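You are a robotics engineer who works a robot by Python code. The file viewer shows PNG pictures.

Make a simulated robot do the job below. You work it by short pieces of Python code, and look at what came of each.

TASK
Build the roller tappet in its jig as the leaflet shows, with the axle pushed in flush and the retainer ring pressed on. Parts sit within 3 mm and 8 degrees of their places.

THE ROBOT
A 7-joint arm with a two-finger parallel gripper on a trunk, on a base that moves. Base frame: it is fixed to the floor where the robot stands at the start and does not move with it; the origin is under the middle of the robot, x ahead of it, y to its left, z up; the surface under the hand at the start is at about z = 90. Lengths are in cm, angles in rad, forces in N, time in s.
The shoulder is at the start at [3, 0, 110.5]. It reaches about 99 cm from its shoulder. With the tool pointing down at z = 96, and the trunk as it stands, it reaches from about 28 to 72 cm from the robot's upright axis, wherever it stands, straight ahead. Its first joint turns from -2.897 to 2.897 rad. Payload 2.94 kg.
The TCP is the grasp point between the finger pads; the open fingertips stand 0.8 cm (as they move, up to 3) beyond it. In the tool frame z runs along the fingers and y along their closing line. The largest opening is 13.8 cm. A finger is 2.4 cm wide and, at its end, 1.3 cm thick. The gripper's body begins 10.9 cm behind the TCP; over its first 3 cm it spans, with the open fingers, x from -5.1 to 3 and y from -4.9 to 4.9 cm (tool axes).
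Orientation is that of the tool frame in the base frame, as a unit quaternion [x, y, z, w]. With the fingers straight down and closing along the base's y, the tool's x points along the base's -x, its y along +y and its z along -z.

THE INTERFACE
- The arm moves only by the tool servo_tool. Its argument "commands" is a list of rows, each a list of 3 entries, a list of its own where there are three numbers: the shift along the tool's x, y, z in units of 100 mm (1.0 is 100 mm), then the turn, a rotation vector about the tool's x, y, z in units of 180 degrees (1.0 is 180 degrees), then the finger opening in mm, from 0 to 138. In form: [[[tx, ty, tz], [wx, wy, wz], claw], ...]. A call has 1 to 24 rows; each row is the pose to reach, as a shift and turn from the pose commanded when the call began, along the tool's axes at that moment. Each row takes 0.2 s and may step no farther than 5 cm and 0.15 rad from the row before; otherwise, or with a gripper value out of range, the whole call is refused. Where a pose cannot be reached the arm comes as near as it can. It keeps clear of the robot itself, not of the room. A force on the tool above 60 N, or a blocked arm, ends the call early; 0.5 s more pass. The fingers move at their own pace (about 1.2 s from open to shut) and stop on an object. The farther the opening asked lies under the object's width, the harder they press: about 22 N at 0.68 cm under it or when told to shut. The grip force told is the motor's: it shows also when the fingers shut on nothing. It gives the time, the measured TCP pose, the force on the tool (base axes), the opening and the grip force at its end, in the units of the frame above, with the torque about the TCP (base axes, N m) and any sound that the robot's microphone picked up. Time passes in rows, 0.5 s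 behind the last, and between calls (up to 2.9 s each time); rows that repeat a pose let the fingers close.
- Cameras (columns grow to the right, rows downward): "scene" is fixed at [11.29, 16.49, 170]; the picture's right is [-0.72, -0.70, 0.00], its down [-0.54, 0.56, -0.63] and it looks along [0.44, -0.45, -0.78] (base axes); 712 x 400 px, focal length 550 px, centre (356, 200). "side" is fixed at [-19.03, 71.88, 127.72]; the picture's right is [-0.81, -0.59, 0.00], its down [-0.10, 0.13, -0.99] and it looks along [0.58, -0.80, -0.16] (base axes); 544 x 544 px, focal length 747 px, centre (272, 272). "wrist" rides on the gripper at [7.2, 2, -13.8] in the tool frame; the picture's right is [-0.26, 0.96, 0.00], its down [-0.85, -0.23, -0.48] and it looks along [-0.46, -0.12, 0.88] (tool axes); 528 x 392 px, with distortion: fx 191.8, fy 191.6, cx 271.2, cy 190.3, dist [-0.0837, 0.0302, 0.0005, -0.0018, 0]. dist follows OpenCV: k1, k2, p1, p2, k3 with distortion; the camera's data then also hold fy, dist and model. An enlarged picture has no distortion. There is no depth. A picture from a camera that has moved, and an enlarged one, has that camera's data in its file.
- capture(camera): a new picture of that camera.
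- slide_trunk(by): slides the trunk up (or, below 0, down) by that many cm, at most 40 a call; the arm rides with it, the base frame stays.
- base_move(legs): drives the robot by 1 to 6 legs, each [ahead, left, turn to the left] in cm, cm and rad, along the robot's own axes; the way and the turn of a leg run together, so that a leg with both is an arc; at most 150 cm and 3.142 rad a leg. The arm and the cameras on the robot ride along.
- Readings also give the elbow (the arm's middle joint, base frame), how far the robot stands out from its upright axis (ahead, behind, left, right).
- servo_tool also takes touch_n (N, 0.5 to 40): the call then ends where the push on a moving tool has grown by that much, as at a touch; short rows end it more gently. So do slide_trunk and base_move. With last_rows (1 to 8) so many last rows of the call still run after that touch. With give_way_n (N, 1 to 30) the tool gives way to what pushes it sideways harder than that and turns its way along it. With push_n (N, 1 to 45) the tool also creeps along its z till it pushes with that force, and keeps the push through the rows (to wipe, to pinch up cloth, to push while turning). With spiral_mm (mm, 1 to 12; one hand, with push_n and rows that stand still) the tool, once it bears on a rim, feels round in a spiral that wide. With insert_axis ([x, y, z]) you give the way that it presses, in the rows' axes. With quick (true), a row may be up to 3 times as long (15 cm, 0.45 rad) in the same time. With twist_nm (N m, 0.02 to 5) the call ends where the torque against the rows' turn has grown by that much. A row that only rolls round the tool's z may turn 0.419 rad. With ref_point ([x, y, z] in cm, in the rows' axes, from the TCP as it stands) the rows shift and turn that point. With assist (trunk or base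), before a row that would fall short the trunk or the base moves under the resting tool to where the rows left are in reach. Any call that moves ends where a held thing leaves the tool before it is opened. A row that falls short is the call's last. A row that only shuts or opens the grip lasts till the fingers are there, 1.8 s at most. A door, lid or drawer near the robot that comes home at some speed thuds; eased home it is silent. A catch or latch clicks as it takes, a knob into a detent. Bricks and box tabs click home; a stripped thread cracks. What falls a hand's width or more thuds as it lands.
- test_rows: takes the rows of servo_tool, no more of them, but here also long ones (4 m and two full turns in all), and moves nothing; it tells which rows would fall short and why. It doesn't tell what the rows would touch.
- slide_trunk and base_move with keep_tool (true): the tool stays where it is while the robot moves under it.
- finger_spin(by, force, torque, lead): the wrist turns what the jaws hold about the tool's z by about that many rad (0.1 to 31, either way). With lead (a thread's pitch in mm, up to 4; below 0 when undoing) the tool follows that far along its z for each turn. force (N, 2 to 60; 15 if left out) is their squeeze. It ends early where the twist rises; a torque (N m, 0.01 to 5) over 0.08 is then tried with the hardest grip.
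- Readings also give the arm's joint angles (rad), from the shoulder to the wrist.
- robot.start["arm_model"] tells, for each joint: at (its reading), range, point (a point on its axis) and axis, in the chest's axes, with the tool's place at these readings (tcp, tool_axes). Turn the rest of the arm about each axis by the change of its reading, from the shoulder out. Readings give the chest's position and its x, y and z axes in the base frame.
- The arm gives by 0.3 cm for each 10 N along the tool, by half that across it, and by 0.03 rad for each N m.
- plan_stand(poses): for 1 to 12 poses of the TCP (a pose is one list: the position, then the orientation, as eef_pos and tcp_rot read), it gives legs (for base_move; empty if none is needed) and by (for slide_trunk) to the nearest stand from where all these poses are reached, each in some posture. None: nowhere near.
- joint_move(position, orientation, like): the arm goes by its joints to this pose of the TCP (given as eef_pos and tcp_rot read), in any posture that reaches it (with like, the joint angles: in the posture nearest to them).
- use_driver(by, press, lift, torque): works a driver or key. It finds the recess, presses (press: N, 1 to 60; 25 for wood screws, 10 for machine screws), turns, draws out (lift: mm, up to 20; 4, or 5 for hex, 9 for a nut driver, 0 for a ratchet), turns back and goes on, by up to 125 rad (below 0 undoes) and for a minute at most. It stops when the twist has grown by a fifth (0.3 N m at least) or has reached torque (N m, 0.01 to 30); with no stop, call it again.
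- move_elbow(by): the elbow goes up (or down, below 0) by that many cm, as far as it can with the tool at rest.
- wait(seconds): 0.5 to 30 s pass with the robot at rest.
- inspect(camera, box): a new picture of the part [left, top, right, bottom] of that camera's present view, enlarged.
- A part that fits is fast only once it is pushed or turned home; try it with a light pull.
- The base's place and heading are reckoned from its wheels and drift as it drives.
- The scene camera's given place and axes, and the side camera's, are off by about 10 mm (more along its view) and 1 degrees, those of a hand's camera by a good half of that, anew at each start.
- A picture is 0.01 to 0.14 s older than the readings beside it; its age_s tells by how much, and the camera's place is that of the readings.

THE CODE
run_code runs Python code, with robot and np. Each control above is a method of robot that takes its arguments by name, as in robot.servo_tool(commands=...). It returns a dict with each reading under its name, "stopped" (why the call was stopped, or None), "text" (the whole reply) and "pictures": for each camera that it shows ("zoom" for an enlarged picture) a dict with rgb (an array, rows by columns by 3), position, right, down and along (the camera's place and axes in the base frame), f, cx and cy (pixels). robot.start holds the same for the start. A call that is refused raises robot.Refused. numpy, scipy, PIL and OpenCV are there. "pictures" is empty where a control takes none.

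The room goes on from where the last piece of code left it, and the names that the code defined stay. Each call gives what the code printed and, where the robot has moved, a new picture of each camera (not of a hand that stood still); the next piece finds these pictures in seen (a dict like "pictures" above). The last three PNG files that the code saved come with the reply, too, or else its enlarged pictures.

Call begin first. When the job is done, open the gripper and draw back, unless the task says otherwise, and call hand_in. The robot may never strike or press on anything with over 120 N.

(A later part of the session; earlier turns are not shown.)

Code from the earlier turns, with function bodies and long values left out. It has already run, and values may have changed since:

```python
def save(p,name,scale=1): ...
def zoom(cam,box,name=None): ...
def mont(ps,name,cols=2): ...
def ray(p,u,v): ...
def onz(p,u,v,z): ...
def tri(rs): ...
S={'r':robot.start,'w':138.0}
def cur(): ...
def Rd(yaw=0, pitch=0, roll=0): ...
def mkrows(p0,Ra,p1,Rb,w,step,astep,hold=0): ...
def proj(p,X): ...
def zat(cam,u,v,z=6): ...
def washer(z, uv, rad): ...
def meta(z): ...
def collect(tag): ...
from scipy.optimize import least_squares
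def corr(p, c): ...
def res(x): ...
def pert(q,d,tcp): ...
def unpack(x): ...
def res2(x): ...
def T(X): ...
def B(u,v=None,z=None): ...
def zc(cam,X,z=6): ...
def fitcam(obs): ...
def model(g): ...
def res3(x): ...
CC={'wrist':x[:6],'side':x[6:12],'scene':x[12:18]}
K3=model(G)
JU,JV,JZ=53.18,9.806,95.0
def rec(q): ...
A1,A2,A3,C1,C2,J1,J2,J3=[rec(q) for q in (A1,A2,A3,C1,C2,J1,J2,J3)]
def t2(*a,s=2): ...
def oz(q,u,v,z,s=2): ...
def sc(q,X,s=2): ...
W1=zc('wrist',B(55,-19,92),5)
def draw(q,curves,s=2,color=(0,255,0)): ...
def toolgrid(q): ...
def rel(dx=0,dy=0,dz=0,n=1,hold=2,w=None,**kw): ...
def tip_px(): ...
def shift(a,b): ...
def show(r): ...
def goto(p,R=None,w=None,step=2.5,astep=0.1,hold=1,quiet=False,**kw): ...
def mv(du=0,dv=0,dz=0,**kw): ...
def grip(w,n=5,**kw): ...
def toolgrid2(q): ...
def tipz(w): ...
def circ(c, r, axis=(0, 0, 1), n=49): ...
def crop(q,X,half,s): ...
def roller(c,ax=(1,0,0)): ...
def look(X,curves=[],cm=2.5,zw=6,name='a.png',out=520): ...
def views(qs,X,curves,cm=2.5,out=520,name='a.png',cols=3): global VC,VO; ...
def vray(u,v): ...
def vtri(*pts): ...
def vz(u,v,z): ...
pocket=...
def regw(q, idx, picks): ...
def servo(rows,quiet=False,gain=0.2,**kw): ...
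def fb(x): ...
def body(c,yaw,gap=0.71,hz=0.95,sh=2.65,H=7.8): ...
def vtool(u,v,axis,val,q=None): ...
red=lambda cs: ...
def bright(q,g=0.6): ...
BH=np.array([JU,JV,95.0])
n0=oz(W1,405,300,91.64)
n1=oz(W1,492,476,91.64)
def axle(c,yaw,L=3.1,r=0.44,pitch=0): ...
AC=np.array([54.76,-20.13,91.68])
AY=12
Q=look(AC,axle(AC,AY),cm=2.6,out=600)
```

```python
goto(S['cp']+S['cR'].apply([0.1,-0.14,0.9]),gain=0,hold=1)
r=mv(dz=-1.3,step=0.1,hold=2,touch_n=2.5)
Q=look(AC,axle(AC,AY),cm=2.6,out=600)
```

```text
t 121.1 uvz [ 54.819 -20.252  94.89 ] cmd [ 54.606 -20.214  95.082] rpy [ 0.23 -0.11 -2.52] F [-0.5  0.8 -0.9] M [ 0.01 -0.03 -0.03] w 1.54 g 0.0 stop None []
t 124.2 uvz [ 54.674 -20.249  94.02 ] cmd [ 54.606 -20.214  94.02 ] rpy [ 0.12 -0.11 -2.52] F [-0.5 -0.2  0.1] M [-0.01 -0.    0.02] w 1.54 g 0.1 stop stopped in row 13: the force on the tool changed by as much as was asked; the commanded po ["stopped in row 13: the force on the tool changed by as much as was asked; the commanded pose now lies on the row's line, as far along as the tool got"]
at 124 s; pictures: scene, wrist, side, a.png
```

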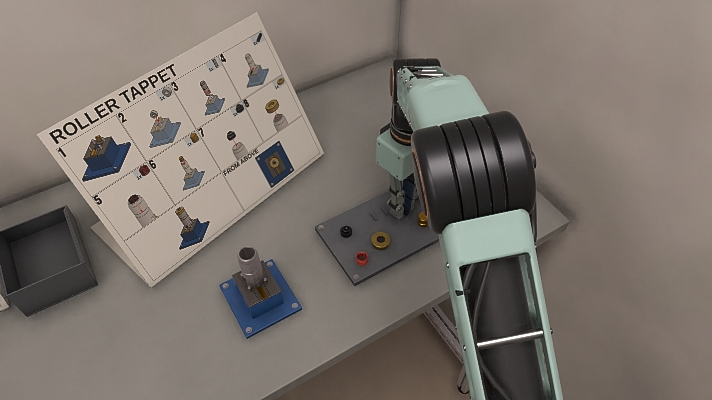

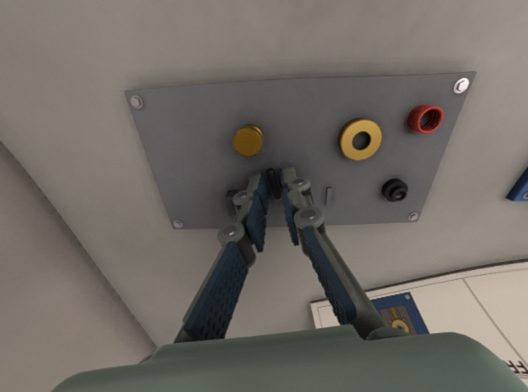

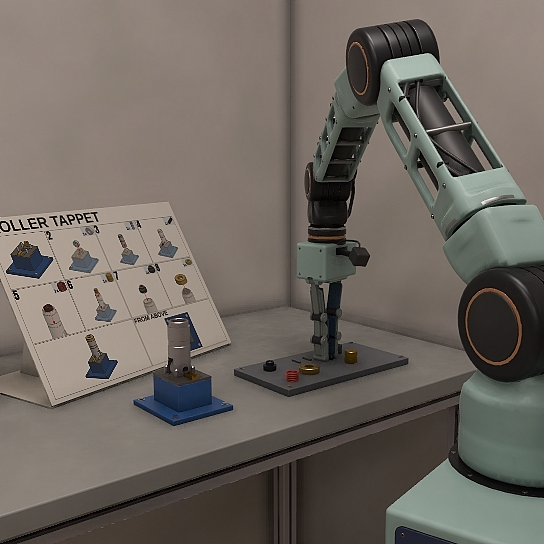

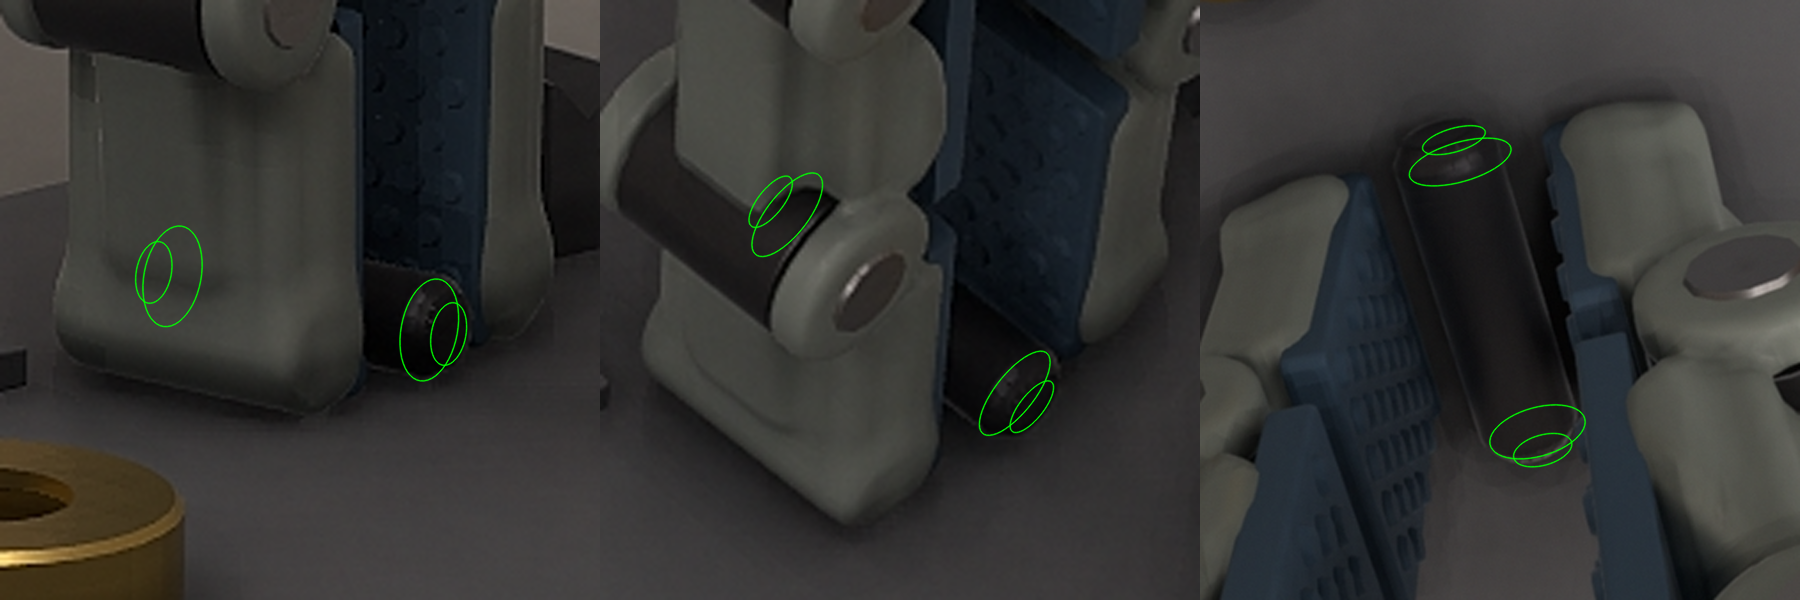

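```python
mv(dz=0.04,hold=0)
servo([[[0,0,0],[0,0,0],w] for w in (12,9,6,3,1,1,1)])
mv(dz=1.5,step=0.5); mv(dz=6.5,step=1.5,hold=2)
AH=AC+[0,0,8]
Q=look(AH,axle(AH,AY),cm=2.6,out=600)
```

```text
t 124.5 uvz [ 54.674 -20.249  94.03 ] cmd [ 54.606 -20.214  94.06 ] rpy [ 0.12 -0.11 -2.52] F [-0.2  0.5  0.8] M [-0.03  0.    0.  ] w 1.54 g 0.0 stop None []
t 126.3 uvz [ 54.615 -20.224  94.18 ] cmd [ 54.606 -20.214  94.06 ] rpy [ 0.12 -0.11 -2.86] F [-0.3 -0.7  0.8] M [ 0.01 -0.01 -0.02] w 0.88 g 16.5 stop None ['mean force: [-0.13, -0.21, 0.0]']
t 127.3 uvz [ 54.676 -20.218  95.58 ] cmd [ 54.606 -20.214  95.56 ] rpy [ 0.12 -0.11 -2.86] F [ 0.1 -0.1 -0.8] M [-0.04 -0.02  0.  ] w 0.88 g 16.5 stop None []
t 128.8 uvz [ 54.763 -20.236 102.16 ] cmd [ 54.606 -20.214 102.06 ] rpy [ 0.12 -0.11 -2.98] F [0.  0.3 0.5] M [ 0.03 -0.02  0.02] w 0.88 g 16.2 stop None ['mean force: [0.14, -0.03, 0.43]']
at 129 s; pictures: scene, wrist, side, a.png
```

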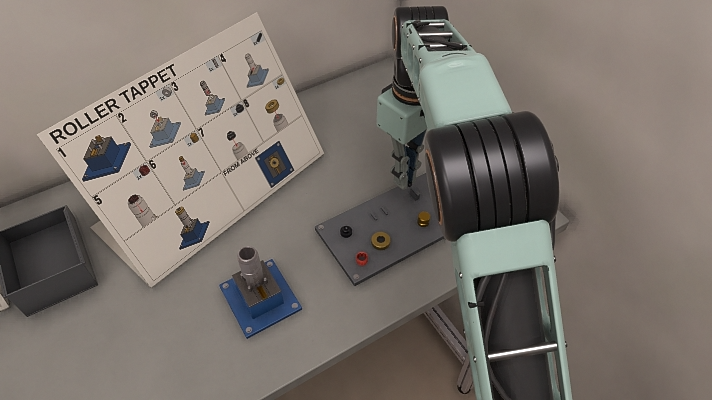

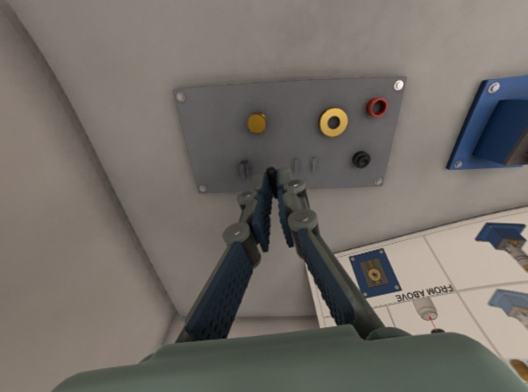

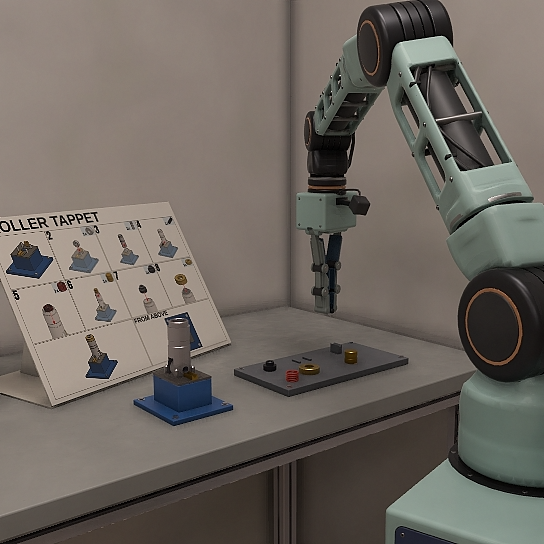

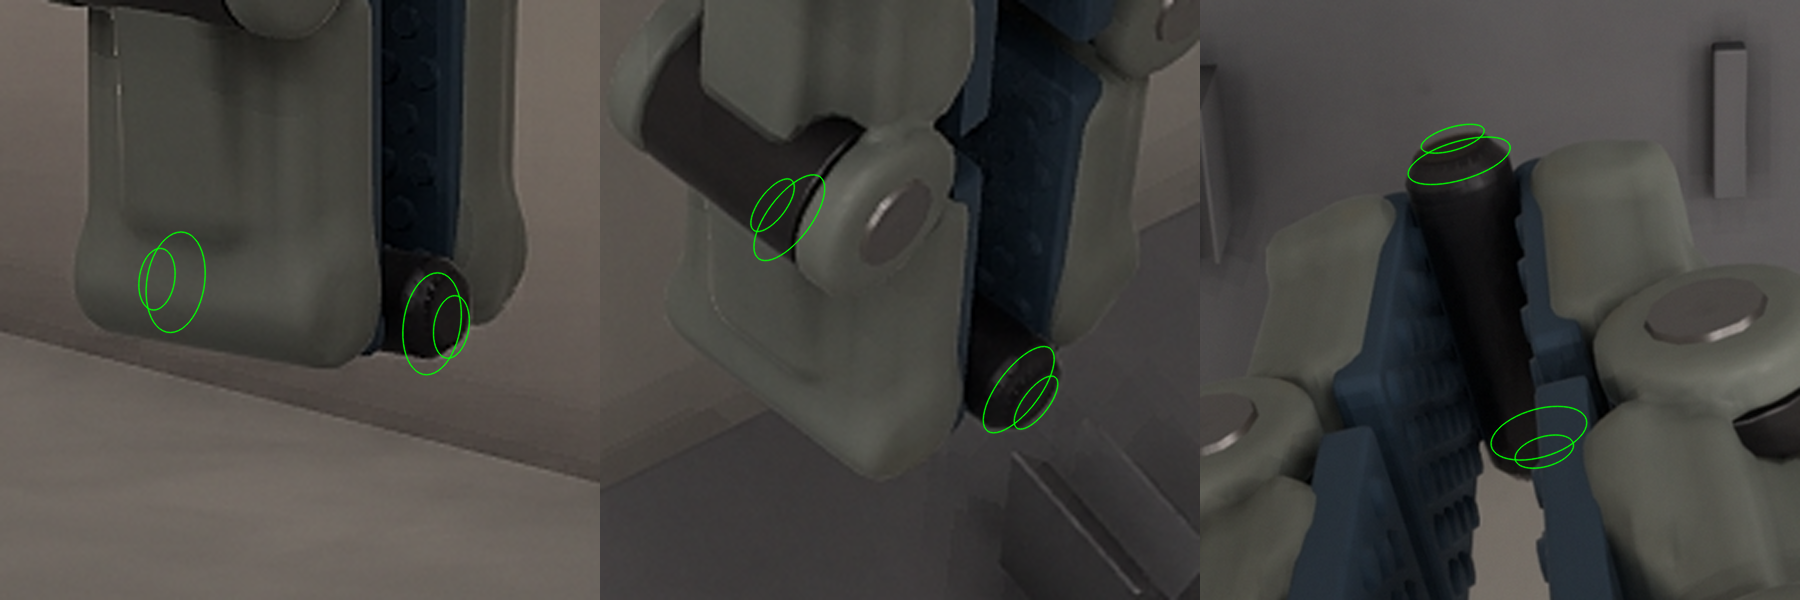

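```python
goto(B(48,-5,103),Rd(-15),hold=0)
goto(B(48.5,JV,102),Rd(-15),hold=1)
goto(B(49.4,JV,99.2),step=0.7,hold=3,touch_n=3)
groove=[(B(np.array([[49.18,JV+s*0.44,95.66],[51.46,JV+s*0.44,95.66]])),(255,0,0)) for s in(-1,1)]+[(B(np.array([[49.18,JV-0.44,95.66],[49.18,JV,95.27],[49.18,JV+0.44,95.66]])),(255,0,0))]
AH=np.array([49.4,JV,99.2-2.32])
Q=look([49.8,JV,96.3],axle(AH,0)+groove+pocket[1:],cm=2.8,out=600)
```

```text
t 130.7 uvz [ 48.095  -4.971 103.07 ] cmd [ 48.019  -4.994 103.014] rpy [ -0.31  -0.27 -14.95] F [-1.2 -0.2  0.3] M [0.01 0.01 0.02] w 0.88 g 16.5 stop None []
t 132.5 uvz [ 48.529   9.753 101.93 ] cmd [ 48.506   9.795 101.986] rpy [ -0.21  -0.14 -14.93] F [-0.  -0.7 -0.2] M [ 0.03 -0.    0.01] w 0.88 g 16.5 stop None []
t 134.4 uvz [49.415  9.731 99.15 ] cmd [49.403  9.791 99.19 ] rpy [ -0.1   -0.13 -14.82] F [-0.1  0.9  0.1] M [ 0.03 -0.   -0.03] w 0.88 g 16.4 stop None ['mean force: [-0.21, -0.04, -0.17]']
at 134 s; pictures: scene, wrist, side, a.png
```

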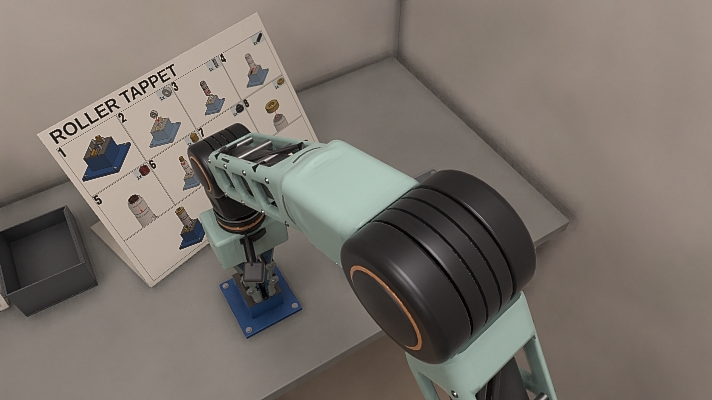

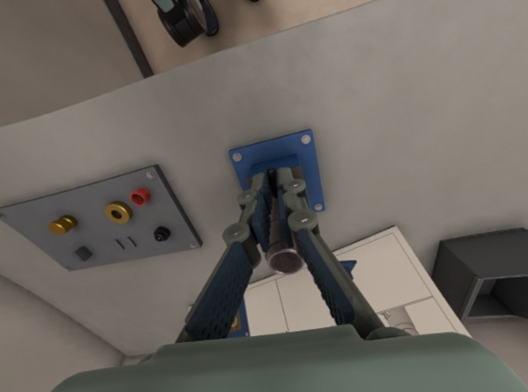

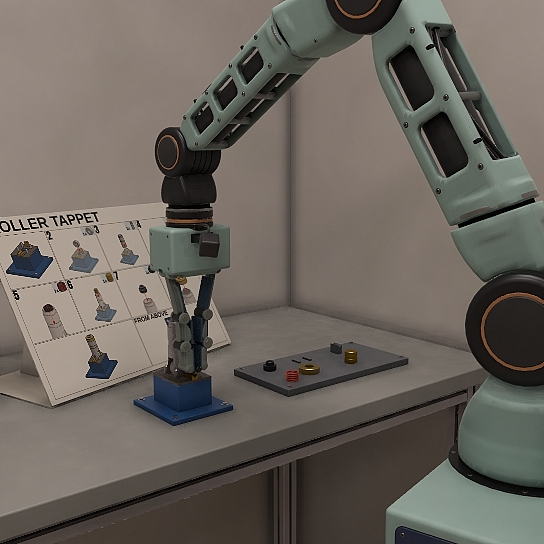

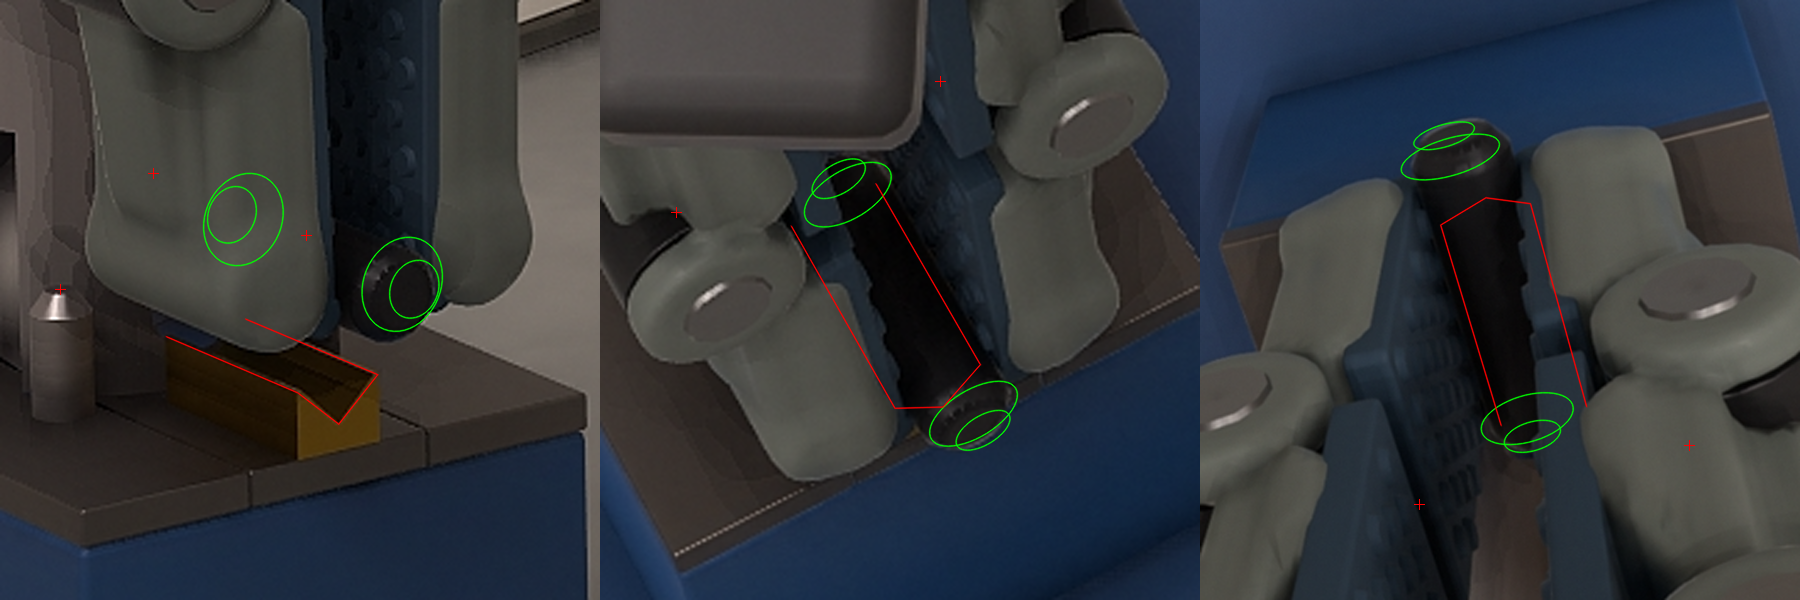

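```python
def wshift(ns=('j0','j1','j3','t1','t2'),verbose=True):
    W=corr(robot.capture(camera='wrist')['pictures']['wrist'],CC['wrist']); obs=[]
    for n in ns:
        X=K3[n]; u,v=proj(W,X)[0]
        if not(15<u<513 and 15<v<330): continue
        z=corr(zat('wrist',u,v),CC['wrist']); uv=proj(z,X)[0]; rad=0.5*z['f']/((X-z['position'])@z['along'])
        b=washer(z,uv,rad)
        if b and np.hypot(b[1]-uv[0],b[2]-uv[1])<20: obs.append((n,z,X,np.array(b[1:3])))
    def f(t):
        out=[]
        for n,z,X,uv in obs:
            zz=dict(z); zz['position']=z['position']+t; out+=list((proj(zz,X)[0]-uv)/0.7)
        return np.r_[out,t/0.1]
    s=least_squares(f,np.zeros(3))
    if verbose: print('wrist shift',T(s.x),[o[0] for o in obs],np.round(s.fun[:-3]*0.7,1),'true tcp',T(cur()[0]+s.x))
    return s.x
def shifted(q,t): q=dict(q); q['position']=q['position']+t; return q
t=wshift(); Q[2]=shifted(Q[2],t)
views([bright(q,0.5) for q in Q],np.array([47.9,JV,96.85]),[],cm=1.2,out=600)
```

```text
wrist shift [ 0.072 -0.05   0.007] ['j0', 'j1', 't1', 't2'] [-0.3  0.2  0.3  0.4 -0.1 -0.3 -0.  -0.4] true tcp [49.487  9.681 99.157]
at 134 s; pictures: a.png
```

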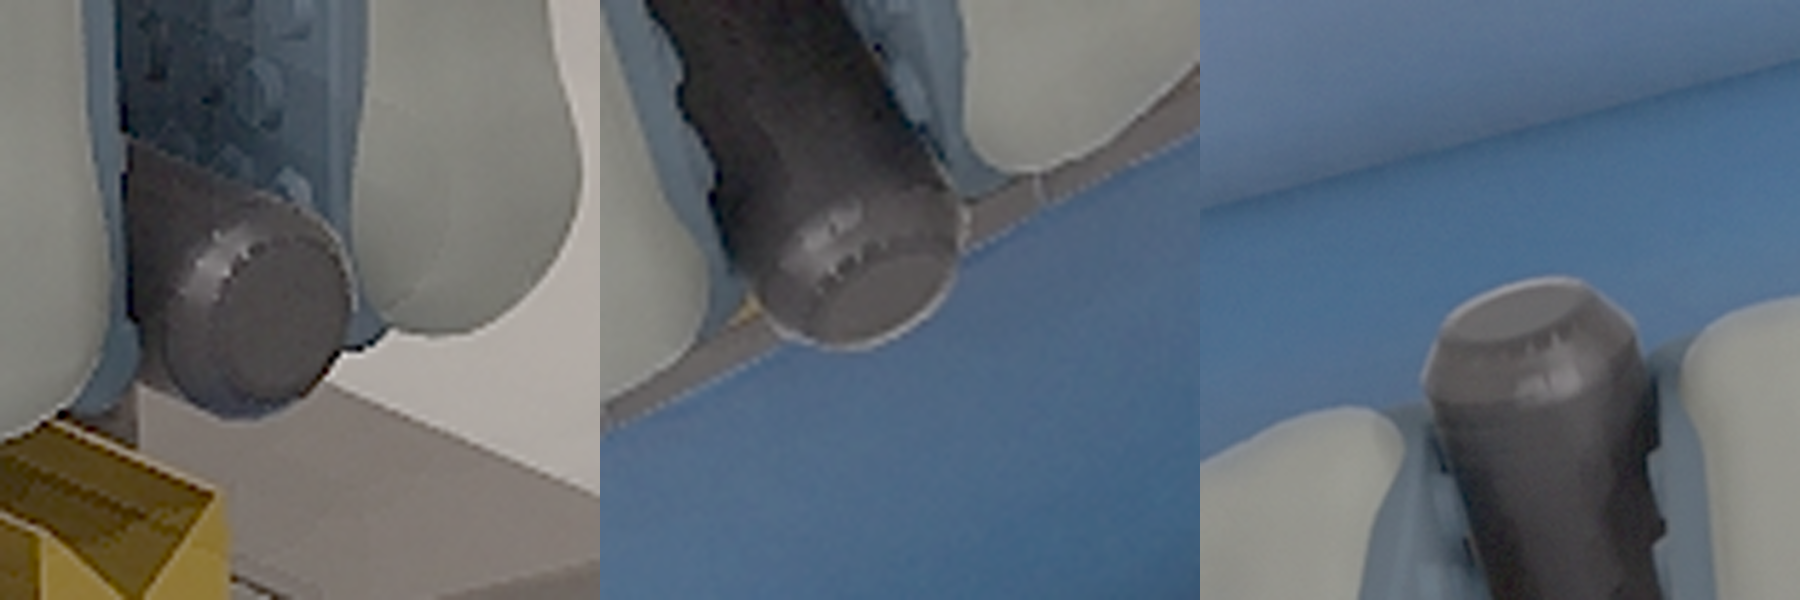

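```python
print(vtri((284,318),(889,296)),vtri((284,318),(889,296),(1521,314)))
AR,_=vtri((284,318),(889,296),(1521,314))
for yw in (0,3):
    a=np.radians(-yw); AH=AR+1.55*np.array([np.cos(a),np.sin(a),0])
    views([bright(q,0.5) for q in Q],np.array([49.4,JV,96.85]),axle(AH,-yw),cm=2.2,out=600,name='a.png' if yw==0 else 'b.png')
```

```text
(array([47.991,  9.833, 96.77 ]), array([0.005, 0.005])) (array([47.989,  9.841, 96.772]), array([0.001, 0.011, 0.011]))
at 134 s; pictures: a.png, b.png
```

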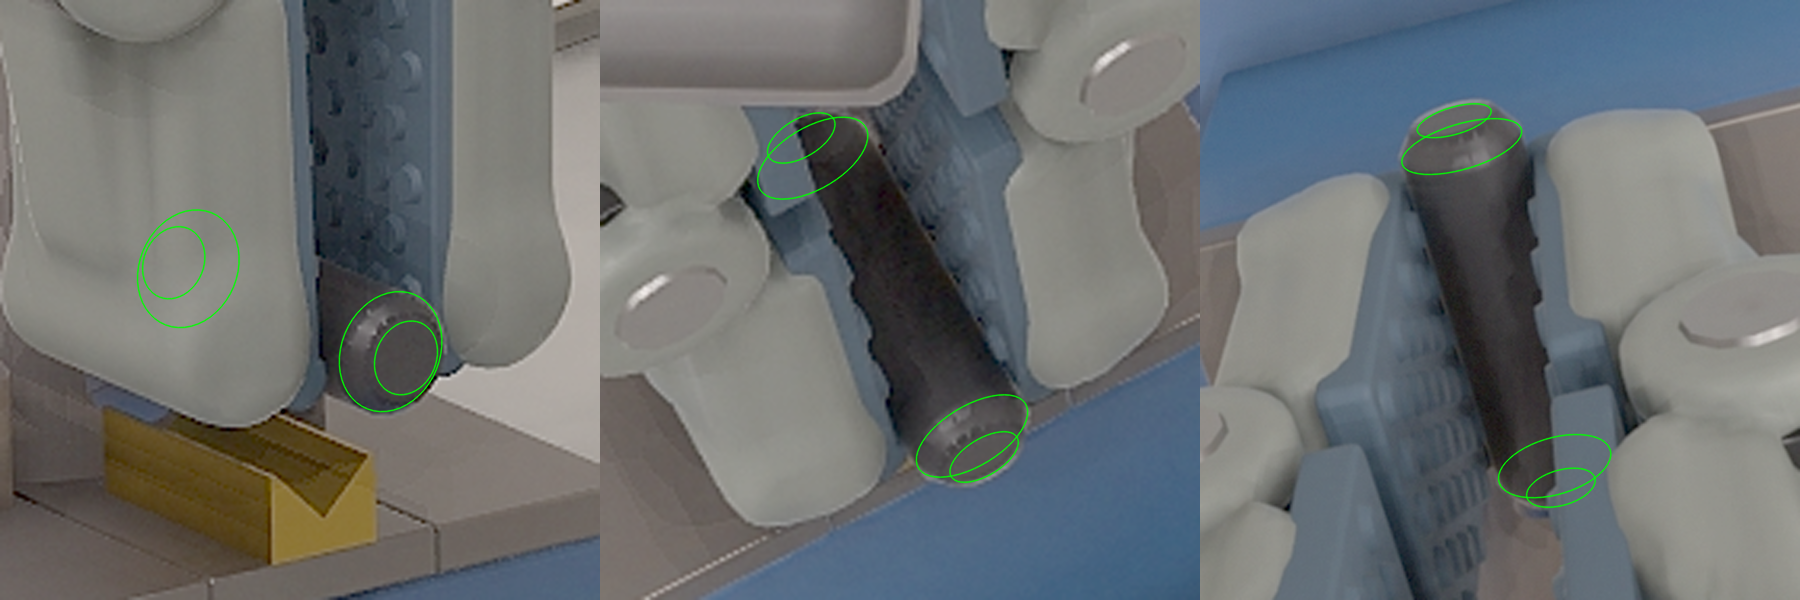

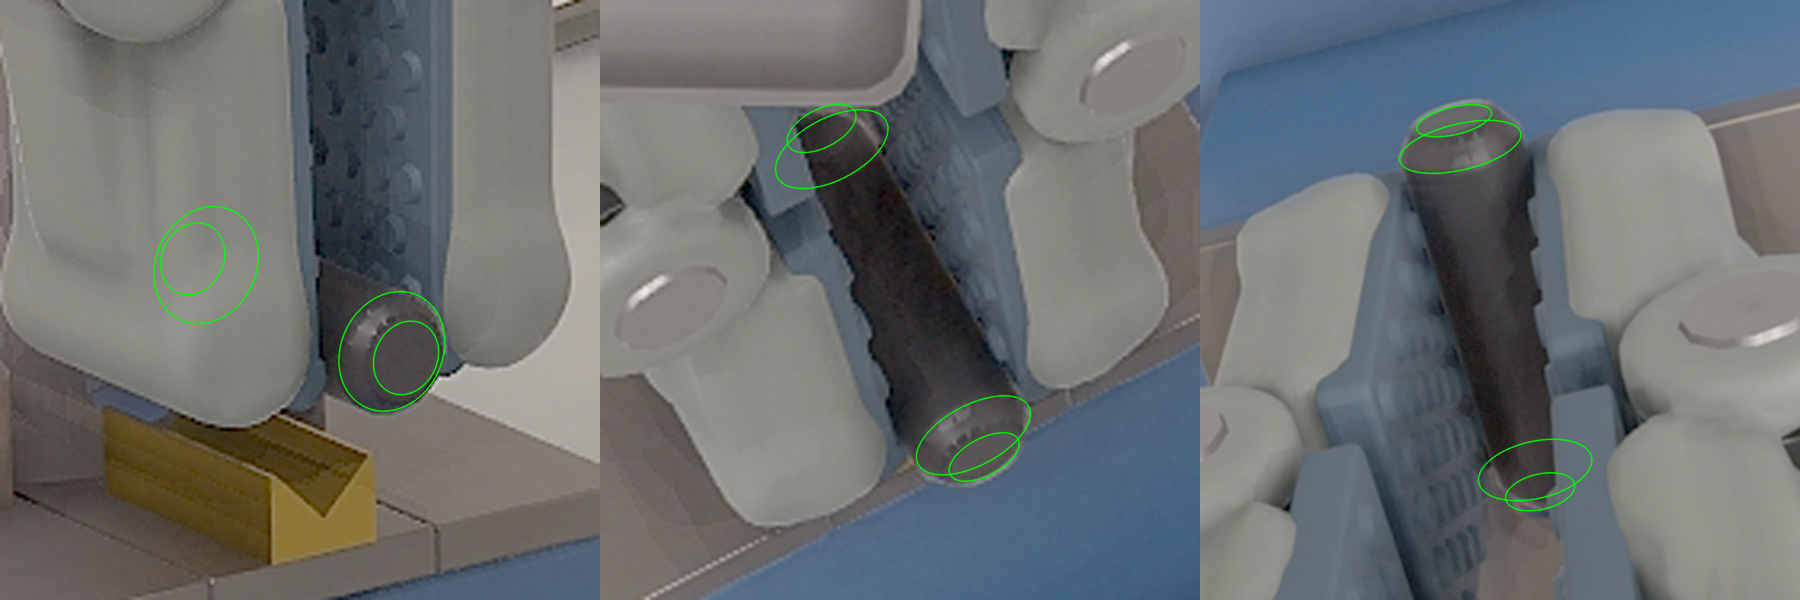

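```python
goto(S['cp']+B(0.3,0,-0.3),Rd(-14.3),gain=0,step=0.2,touch_n=3)
r=mv(dz=-0.8,step=0.06,hold=2,touch_n=2.5)
AH=np.array([49.87,JV,95.92])
Q=look([49.8,JV,96.1],axle(AH,0)+groove+pocket[1:],cm=2.8,out=600)
```

```text
t 135.5 uvz [49.715  9.77  98.86 ] cmd [49.703  9.791 98.89 ] rpy [ -0.1   -0.13 -14.48] F [ 0.4 -0.2 -0.1] M [ 0.02 -0.    0.02] w 0.88 g 16.5 stop None []
t 138.7 uvz [49.784  9.861 98.25 ] cmd [49.703  9.791 98.25 ] rpy [ -0.1   -0.13 -14.48] F [ 0.5 -1.  -0.8] M [-0.   -0.02  0.02] w 0.88 g 16.3 stop stopped in row 13: the force on the tool changed by as much as was asked; the commanded po ["stopped in row 13: the force on the tool changed by as much as was asked; the commanded pose now lies on the row's line, as far along as the tool got"]
at 139 s; pictures: scene, wrist, side, a.png
```

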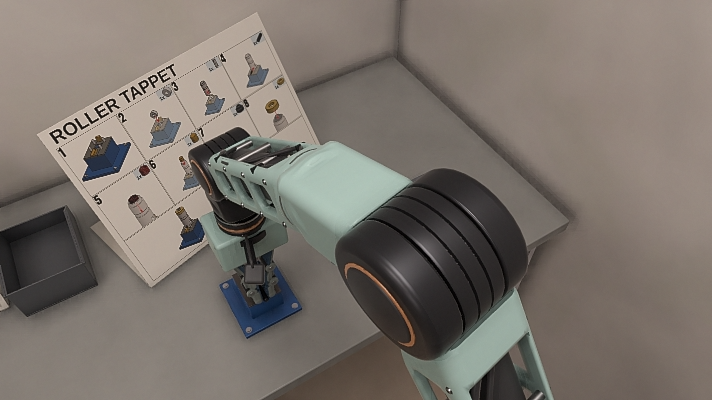

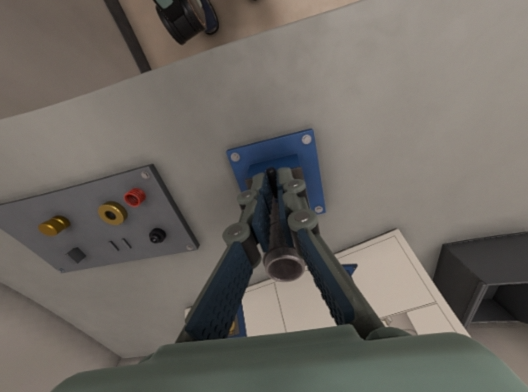

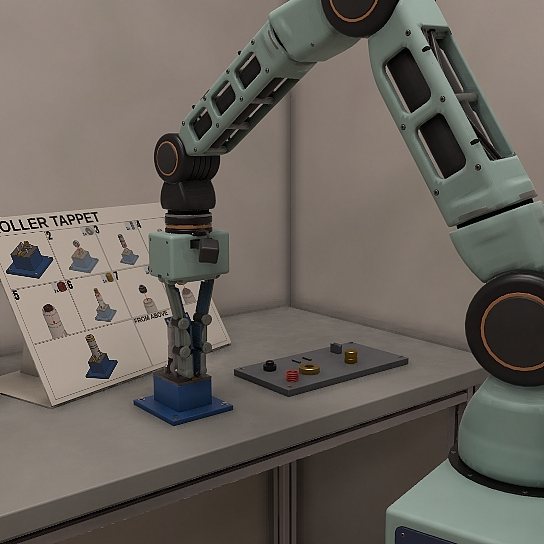

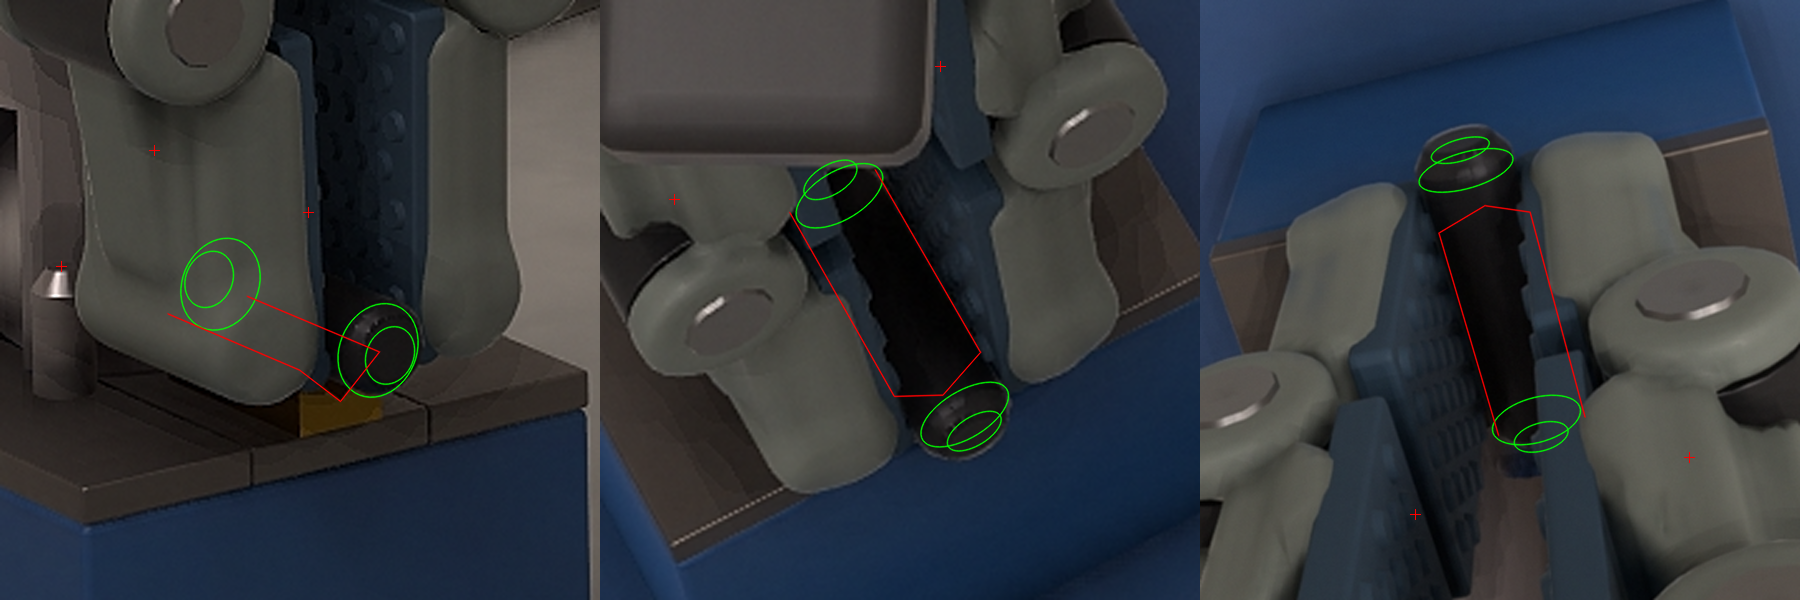

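```python
servo([[[0,0,-0.002*i],[0,0,0],w] for i,w in enumerate((6,10,14,14,14))])
mv(dz=1.2,step=0.3); mv(du=-3,dz=2,step=1,hold=2)
Q=look([50.2,JV,96.1],axle(AH,0)+groove+pocket[1:],cm=2.8,out=600)
```

```text
t 140.3 uvz [49.643  9.73  98.54 ] cmd [49.691  9.779 98.372] rpy [ -0.1   -0.13 -14.48] F [0.5 0.2 0.3] M [ 0.   -0.01  0.01] w 1.4 g 0.0 stop None []
t 141.6 uvz [49.673  9.852 99.6  ] cmd [49.691  9.779 99.572] rpy [ -0.2   -0.26 -14.48] F [-0.4 -0.1  0.1] M [-0.02 -0.04  0.01] w 1.4 g 0.1 stop None []
t 142.9 uvz [ 46.704   9.802 101.7  ] cmd [ 46.691   9.779 101.572] rpy [ -0.2   -0.26 -14.48] F [-0.2 -1.   0.4] M [-0.02 -0.01  0.01] w 1.4 g 0.0 stop None ['mean force: [-0.45, 0.28, -0.06]']
at 143 s; pictures: scene, wrist, side, a.png
```

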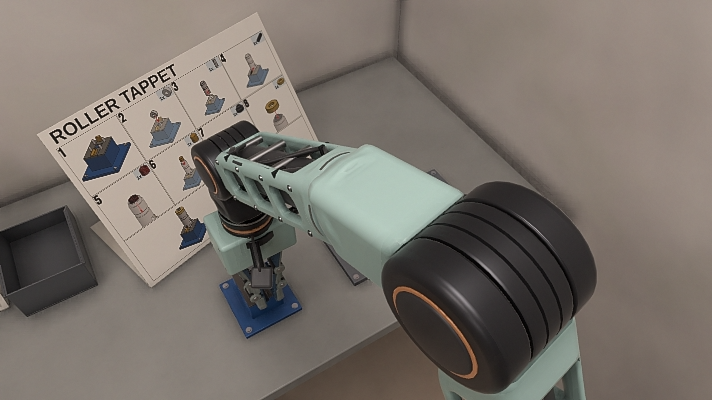

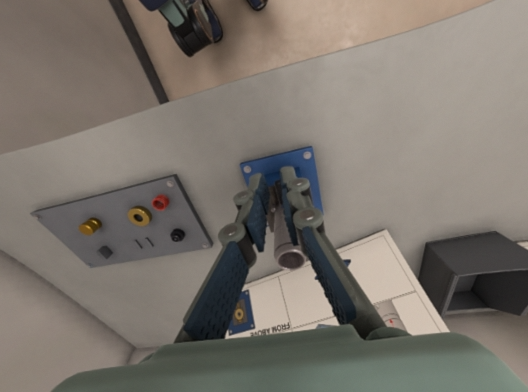

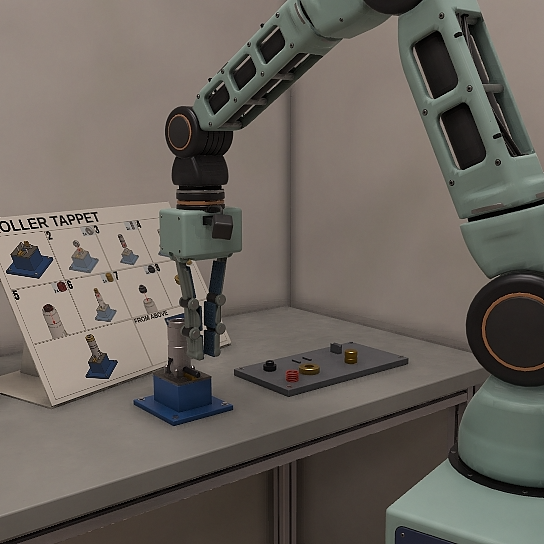

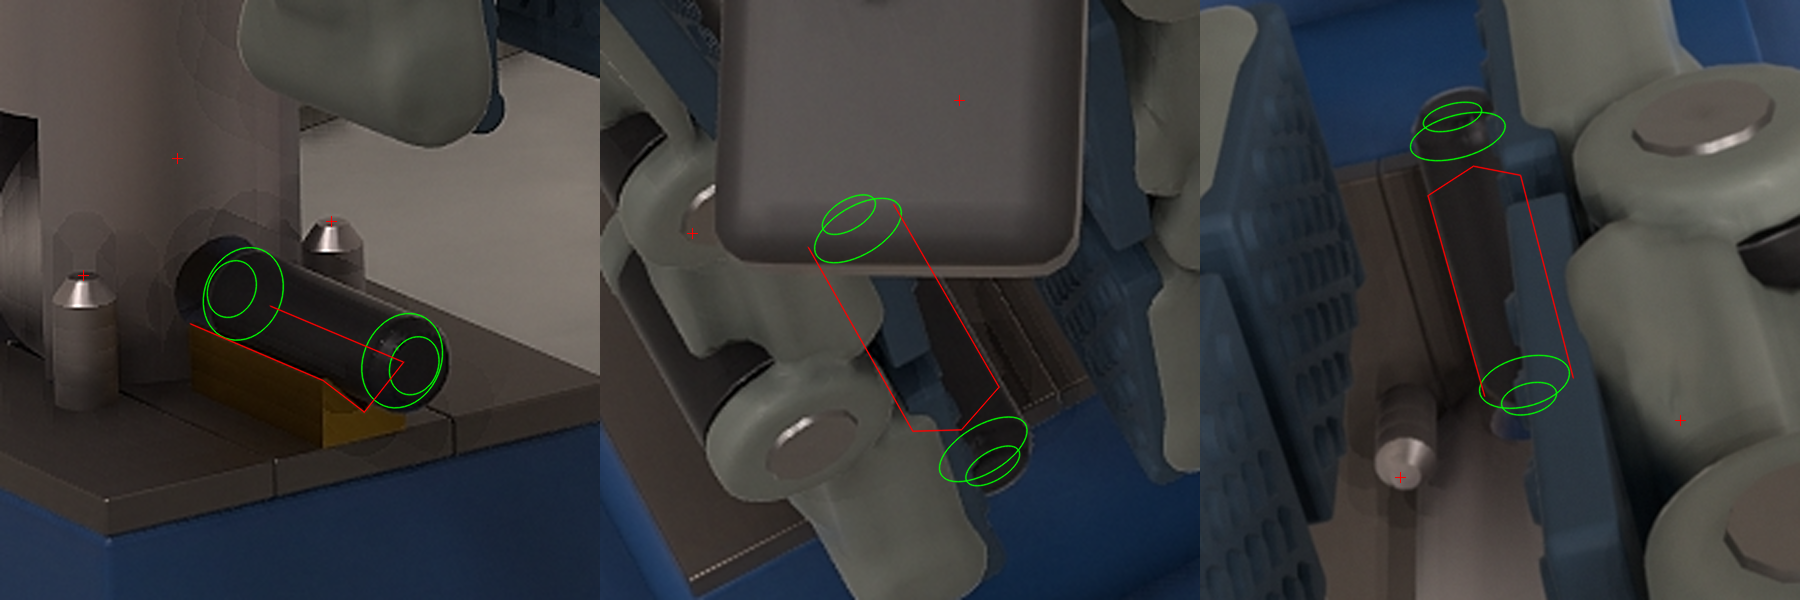

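```python
RP=Rd(-15,-2)
def tcp_for(pt,R,off): return B(pt)-R.apply(off)
goto(tcp_for([47.4,JV-0.03,98.5],RP,[-1.2,0,2.6]),RP,w=0,hold=3,step=1)
goto(tcp_for([47.6,JV-0.03,95.86],RP,[-1.2,0,2.6]),RP,step=0.5,hold=2,touch_n=3)
t=wshift()
Q=look([48.3,JV,96.1],groove+pocket[1:],cm=2.8,out=600)
```

```text
t 143.8 uvz [ 46.102   9.734 101.11 ] cmd [ 46.108   9.768 101.067] rpy [  0.38  -2.03 -14.84] F [ 0.7 -0.6  0.2] M [-0.02  0.05  0.01] w 0.0 g 17.8 stop None ['mean force: [-0.07, 0.12, 0.01]']
t 145.6 uvz [46.395  9.719 98.38 ] cmd [46.327  9.765 98.409] rpy [  0.25  -1.93 -14.95] F [0.3 0.5 0. ] M [-0.02 -0.03  0.05] w 0.0 g 16.8 stop None ['mean force: [0.32, -0.32, -0.12]']
wrist shift [-0.015  0.022  0.06 ] ['j0', 'j1', 't1'] [ 0.1  0.1 -0.1 -0.6  0.   0.6] true tcp [46.38   9.741 98.44 ]
at 146 s; pictures: scene, wrist, side, a.png
```

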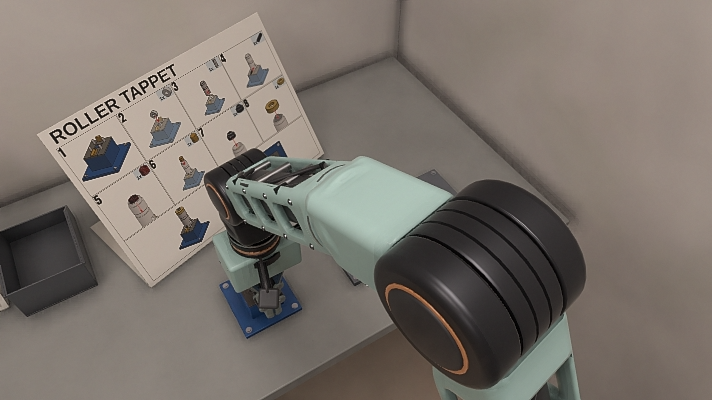

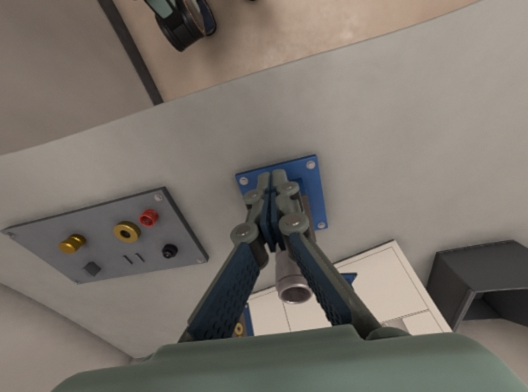

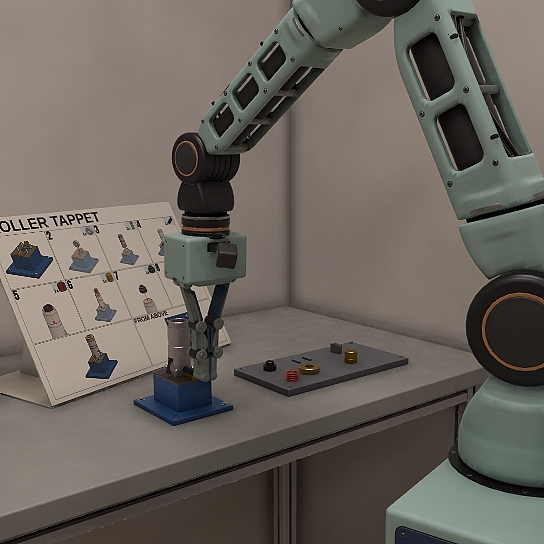

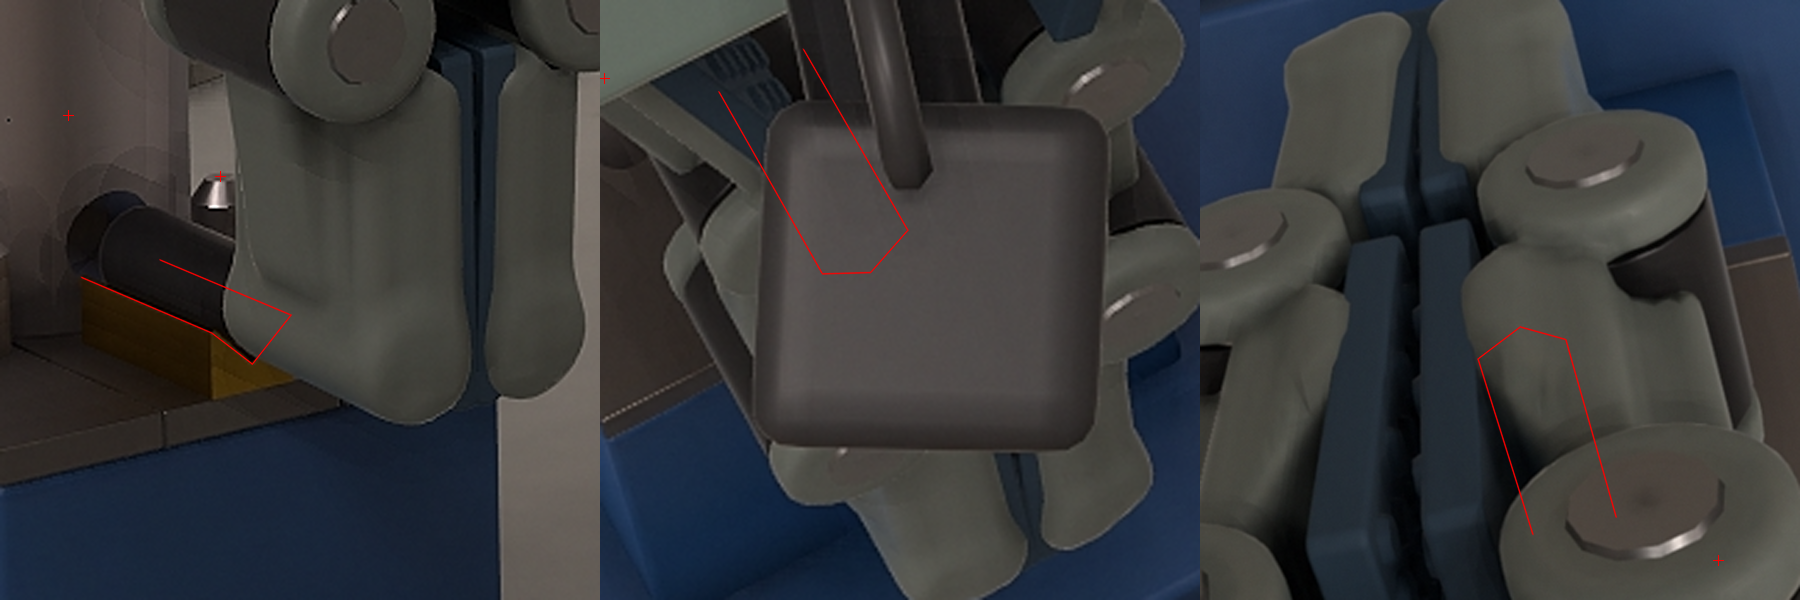

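```python
print(vtri((479,405),(1033,562)))
print('bulb bottom rear', vtri((414,424),(965,610)) if False else '')
p=cur()[0]+t; R=cur()[1]
cs=[p+R.apply([[1.2,y,2.6],[-1.2,y,2.6]]) for y in(0.75,0,-0.75)]
views([bright(Q[0])],np.array([47.5,JV,96.1]),cs+groove,cm=2.8,out=900)
print([T(c) for c in cs])
```

```text
(array([45.362,  9.873, 95.836]), array([0.041, 0.041]))
bulb bottom rear 
[array([[45.268, 10.502, 95.804],
       [47.666, 10.504, 95.885]]), array([[45.268,  9.752, 95.801],
       [47.667,  9.754, 95.882]]), array([[45.269,  9.002, 95.798],
       [47.668,  9.004, 95.879]])]
at 146 s; pictures: a.png
```

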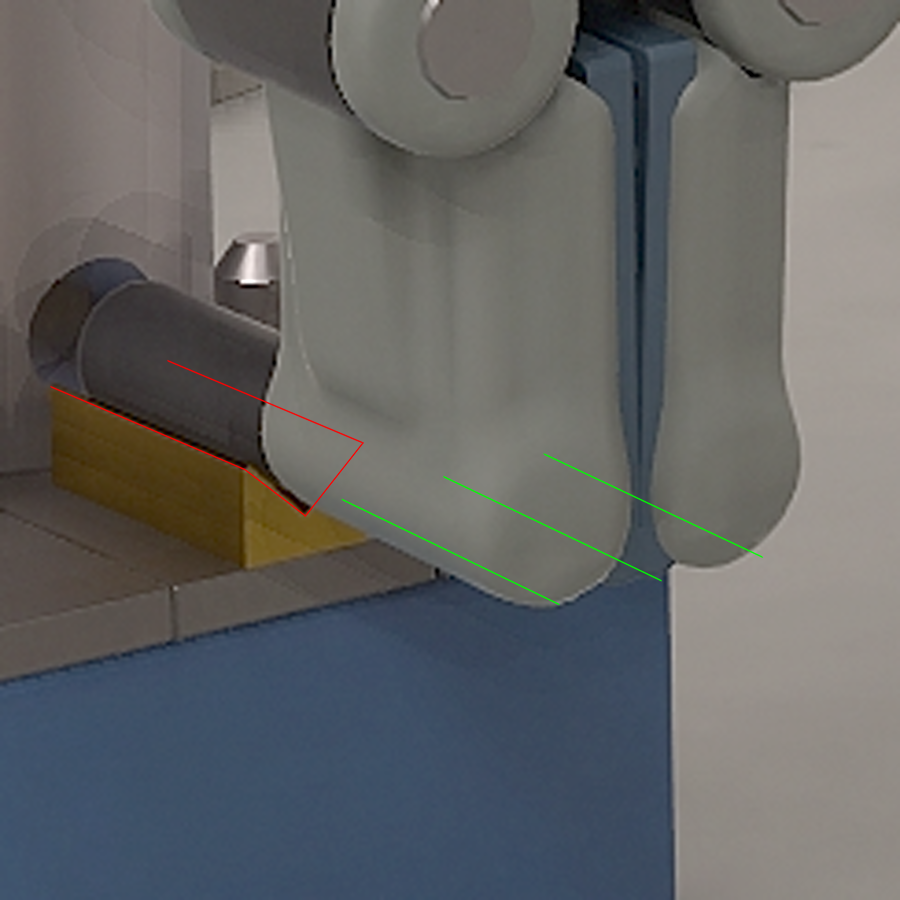

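```python
mv(dv=-0.03,dz=-0.06,hold=0)
for i in range(3):
    r=mv(du=[1.2,0.8,0.8][i],step=0.1,hold=2,touch_n=6)
    if r['stopped']: break
Q=look([50.8,JV,96.1],body(BH,0)+groove+pocket[1:],cm=2.8,out=600)
```

```text
t 145.9 uvz [46.393  9.729 98.38 ] cmd [46.327  9.735 98.349] rpy [  0.25  -1.93 -14.95] F [-1.1 -0.3 -0.2] M [0.02 0.01 0.01] w 0.0 g 17.0 stop None []
t 149.1 uvz [47.53   9.889 98.38 ] cmd [47.527  9.735 98.349] rpy [  0.25  -1.93 -14.95] F [0.3 0.5 0.7] M [-0.03  0.02  0.03] w 0.0 g 16.9 stop None ['mean force: [0.52, 0.33, 0.5]']
t 151.5 uvz [48.231  9.745 98.3  ] cmd [48.327  9.735 98.349] rpy [  0.25  -1.93 -14.95] F [ 0.5  0.7 -1. ] M [-0.01 -0.01  0.01] w 0.0 g 17.0 stop None ['mean force: [-0.45, -0.14, 0.15]']
t 153.9 uvz [48.956  9.898 98.48 ] cmd [49.127  9.735 98.349] rpy [  0.25  -1.93 -14.95] F [ 0.1 -0.2  0. ] M [ 0.02  0.01 -0.01] w 0.0 g 17.1 stop None ['mean force: [0.58, 0.04, 0.13]']
at 154 s; pictures: scene, wrist, side, a.png
```

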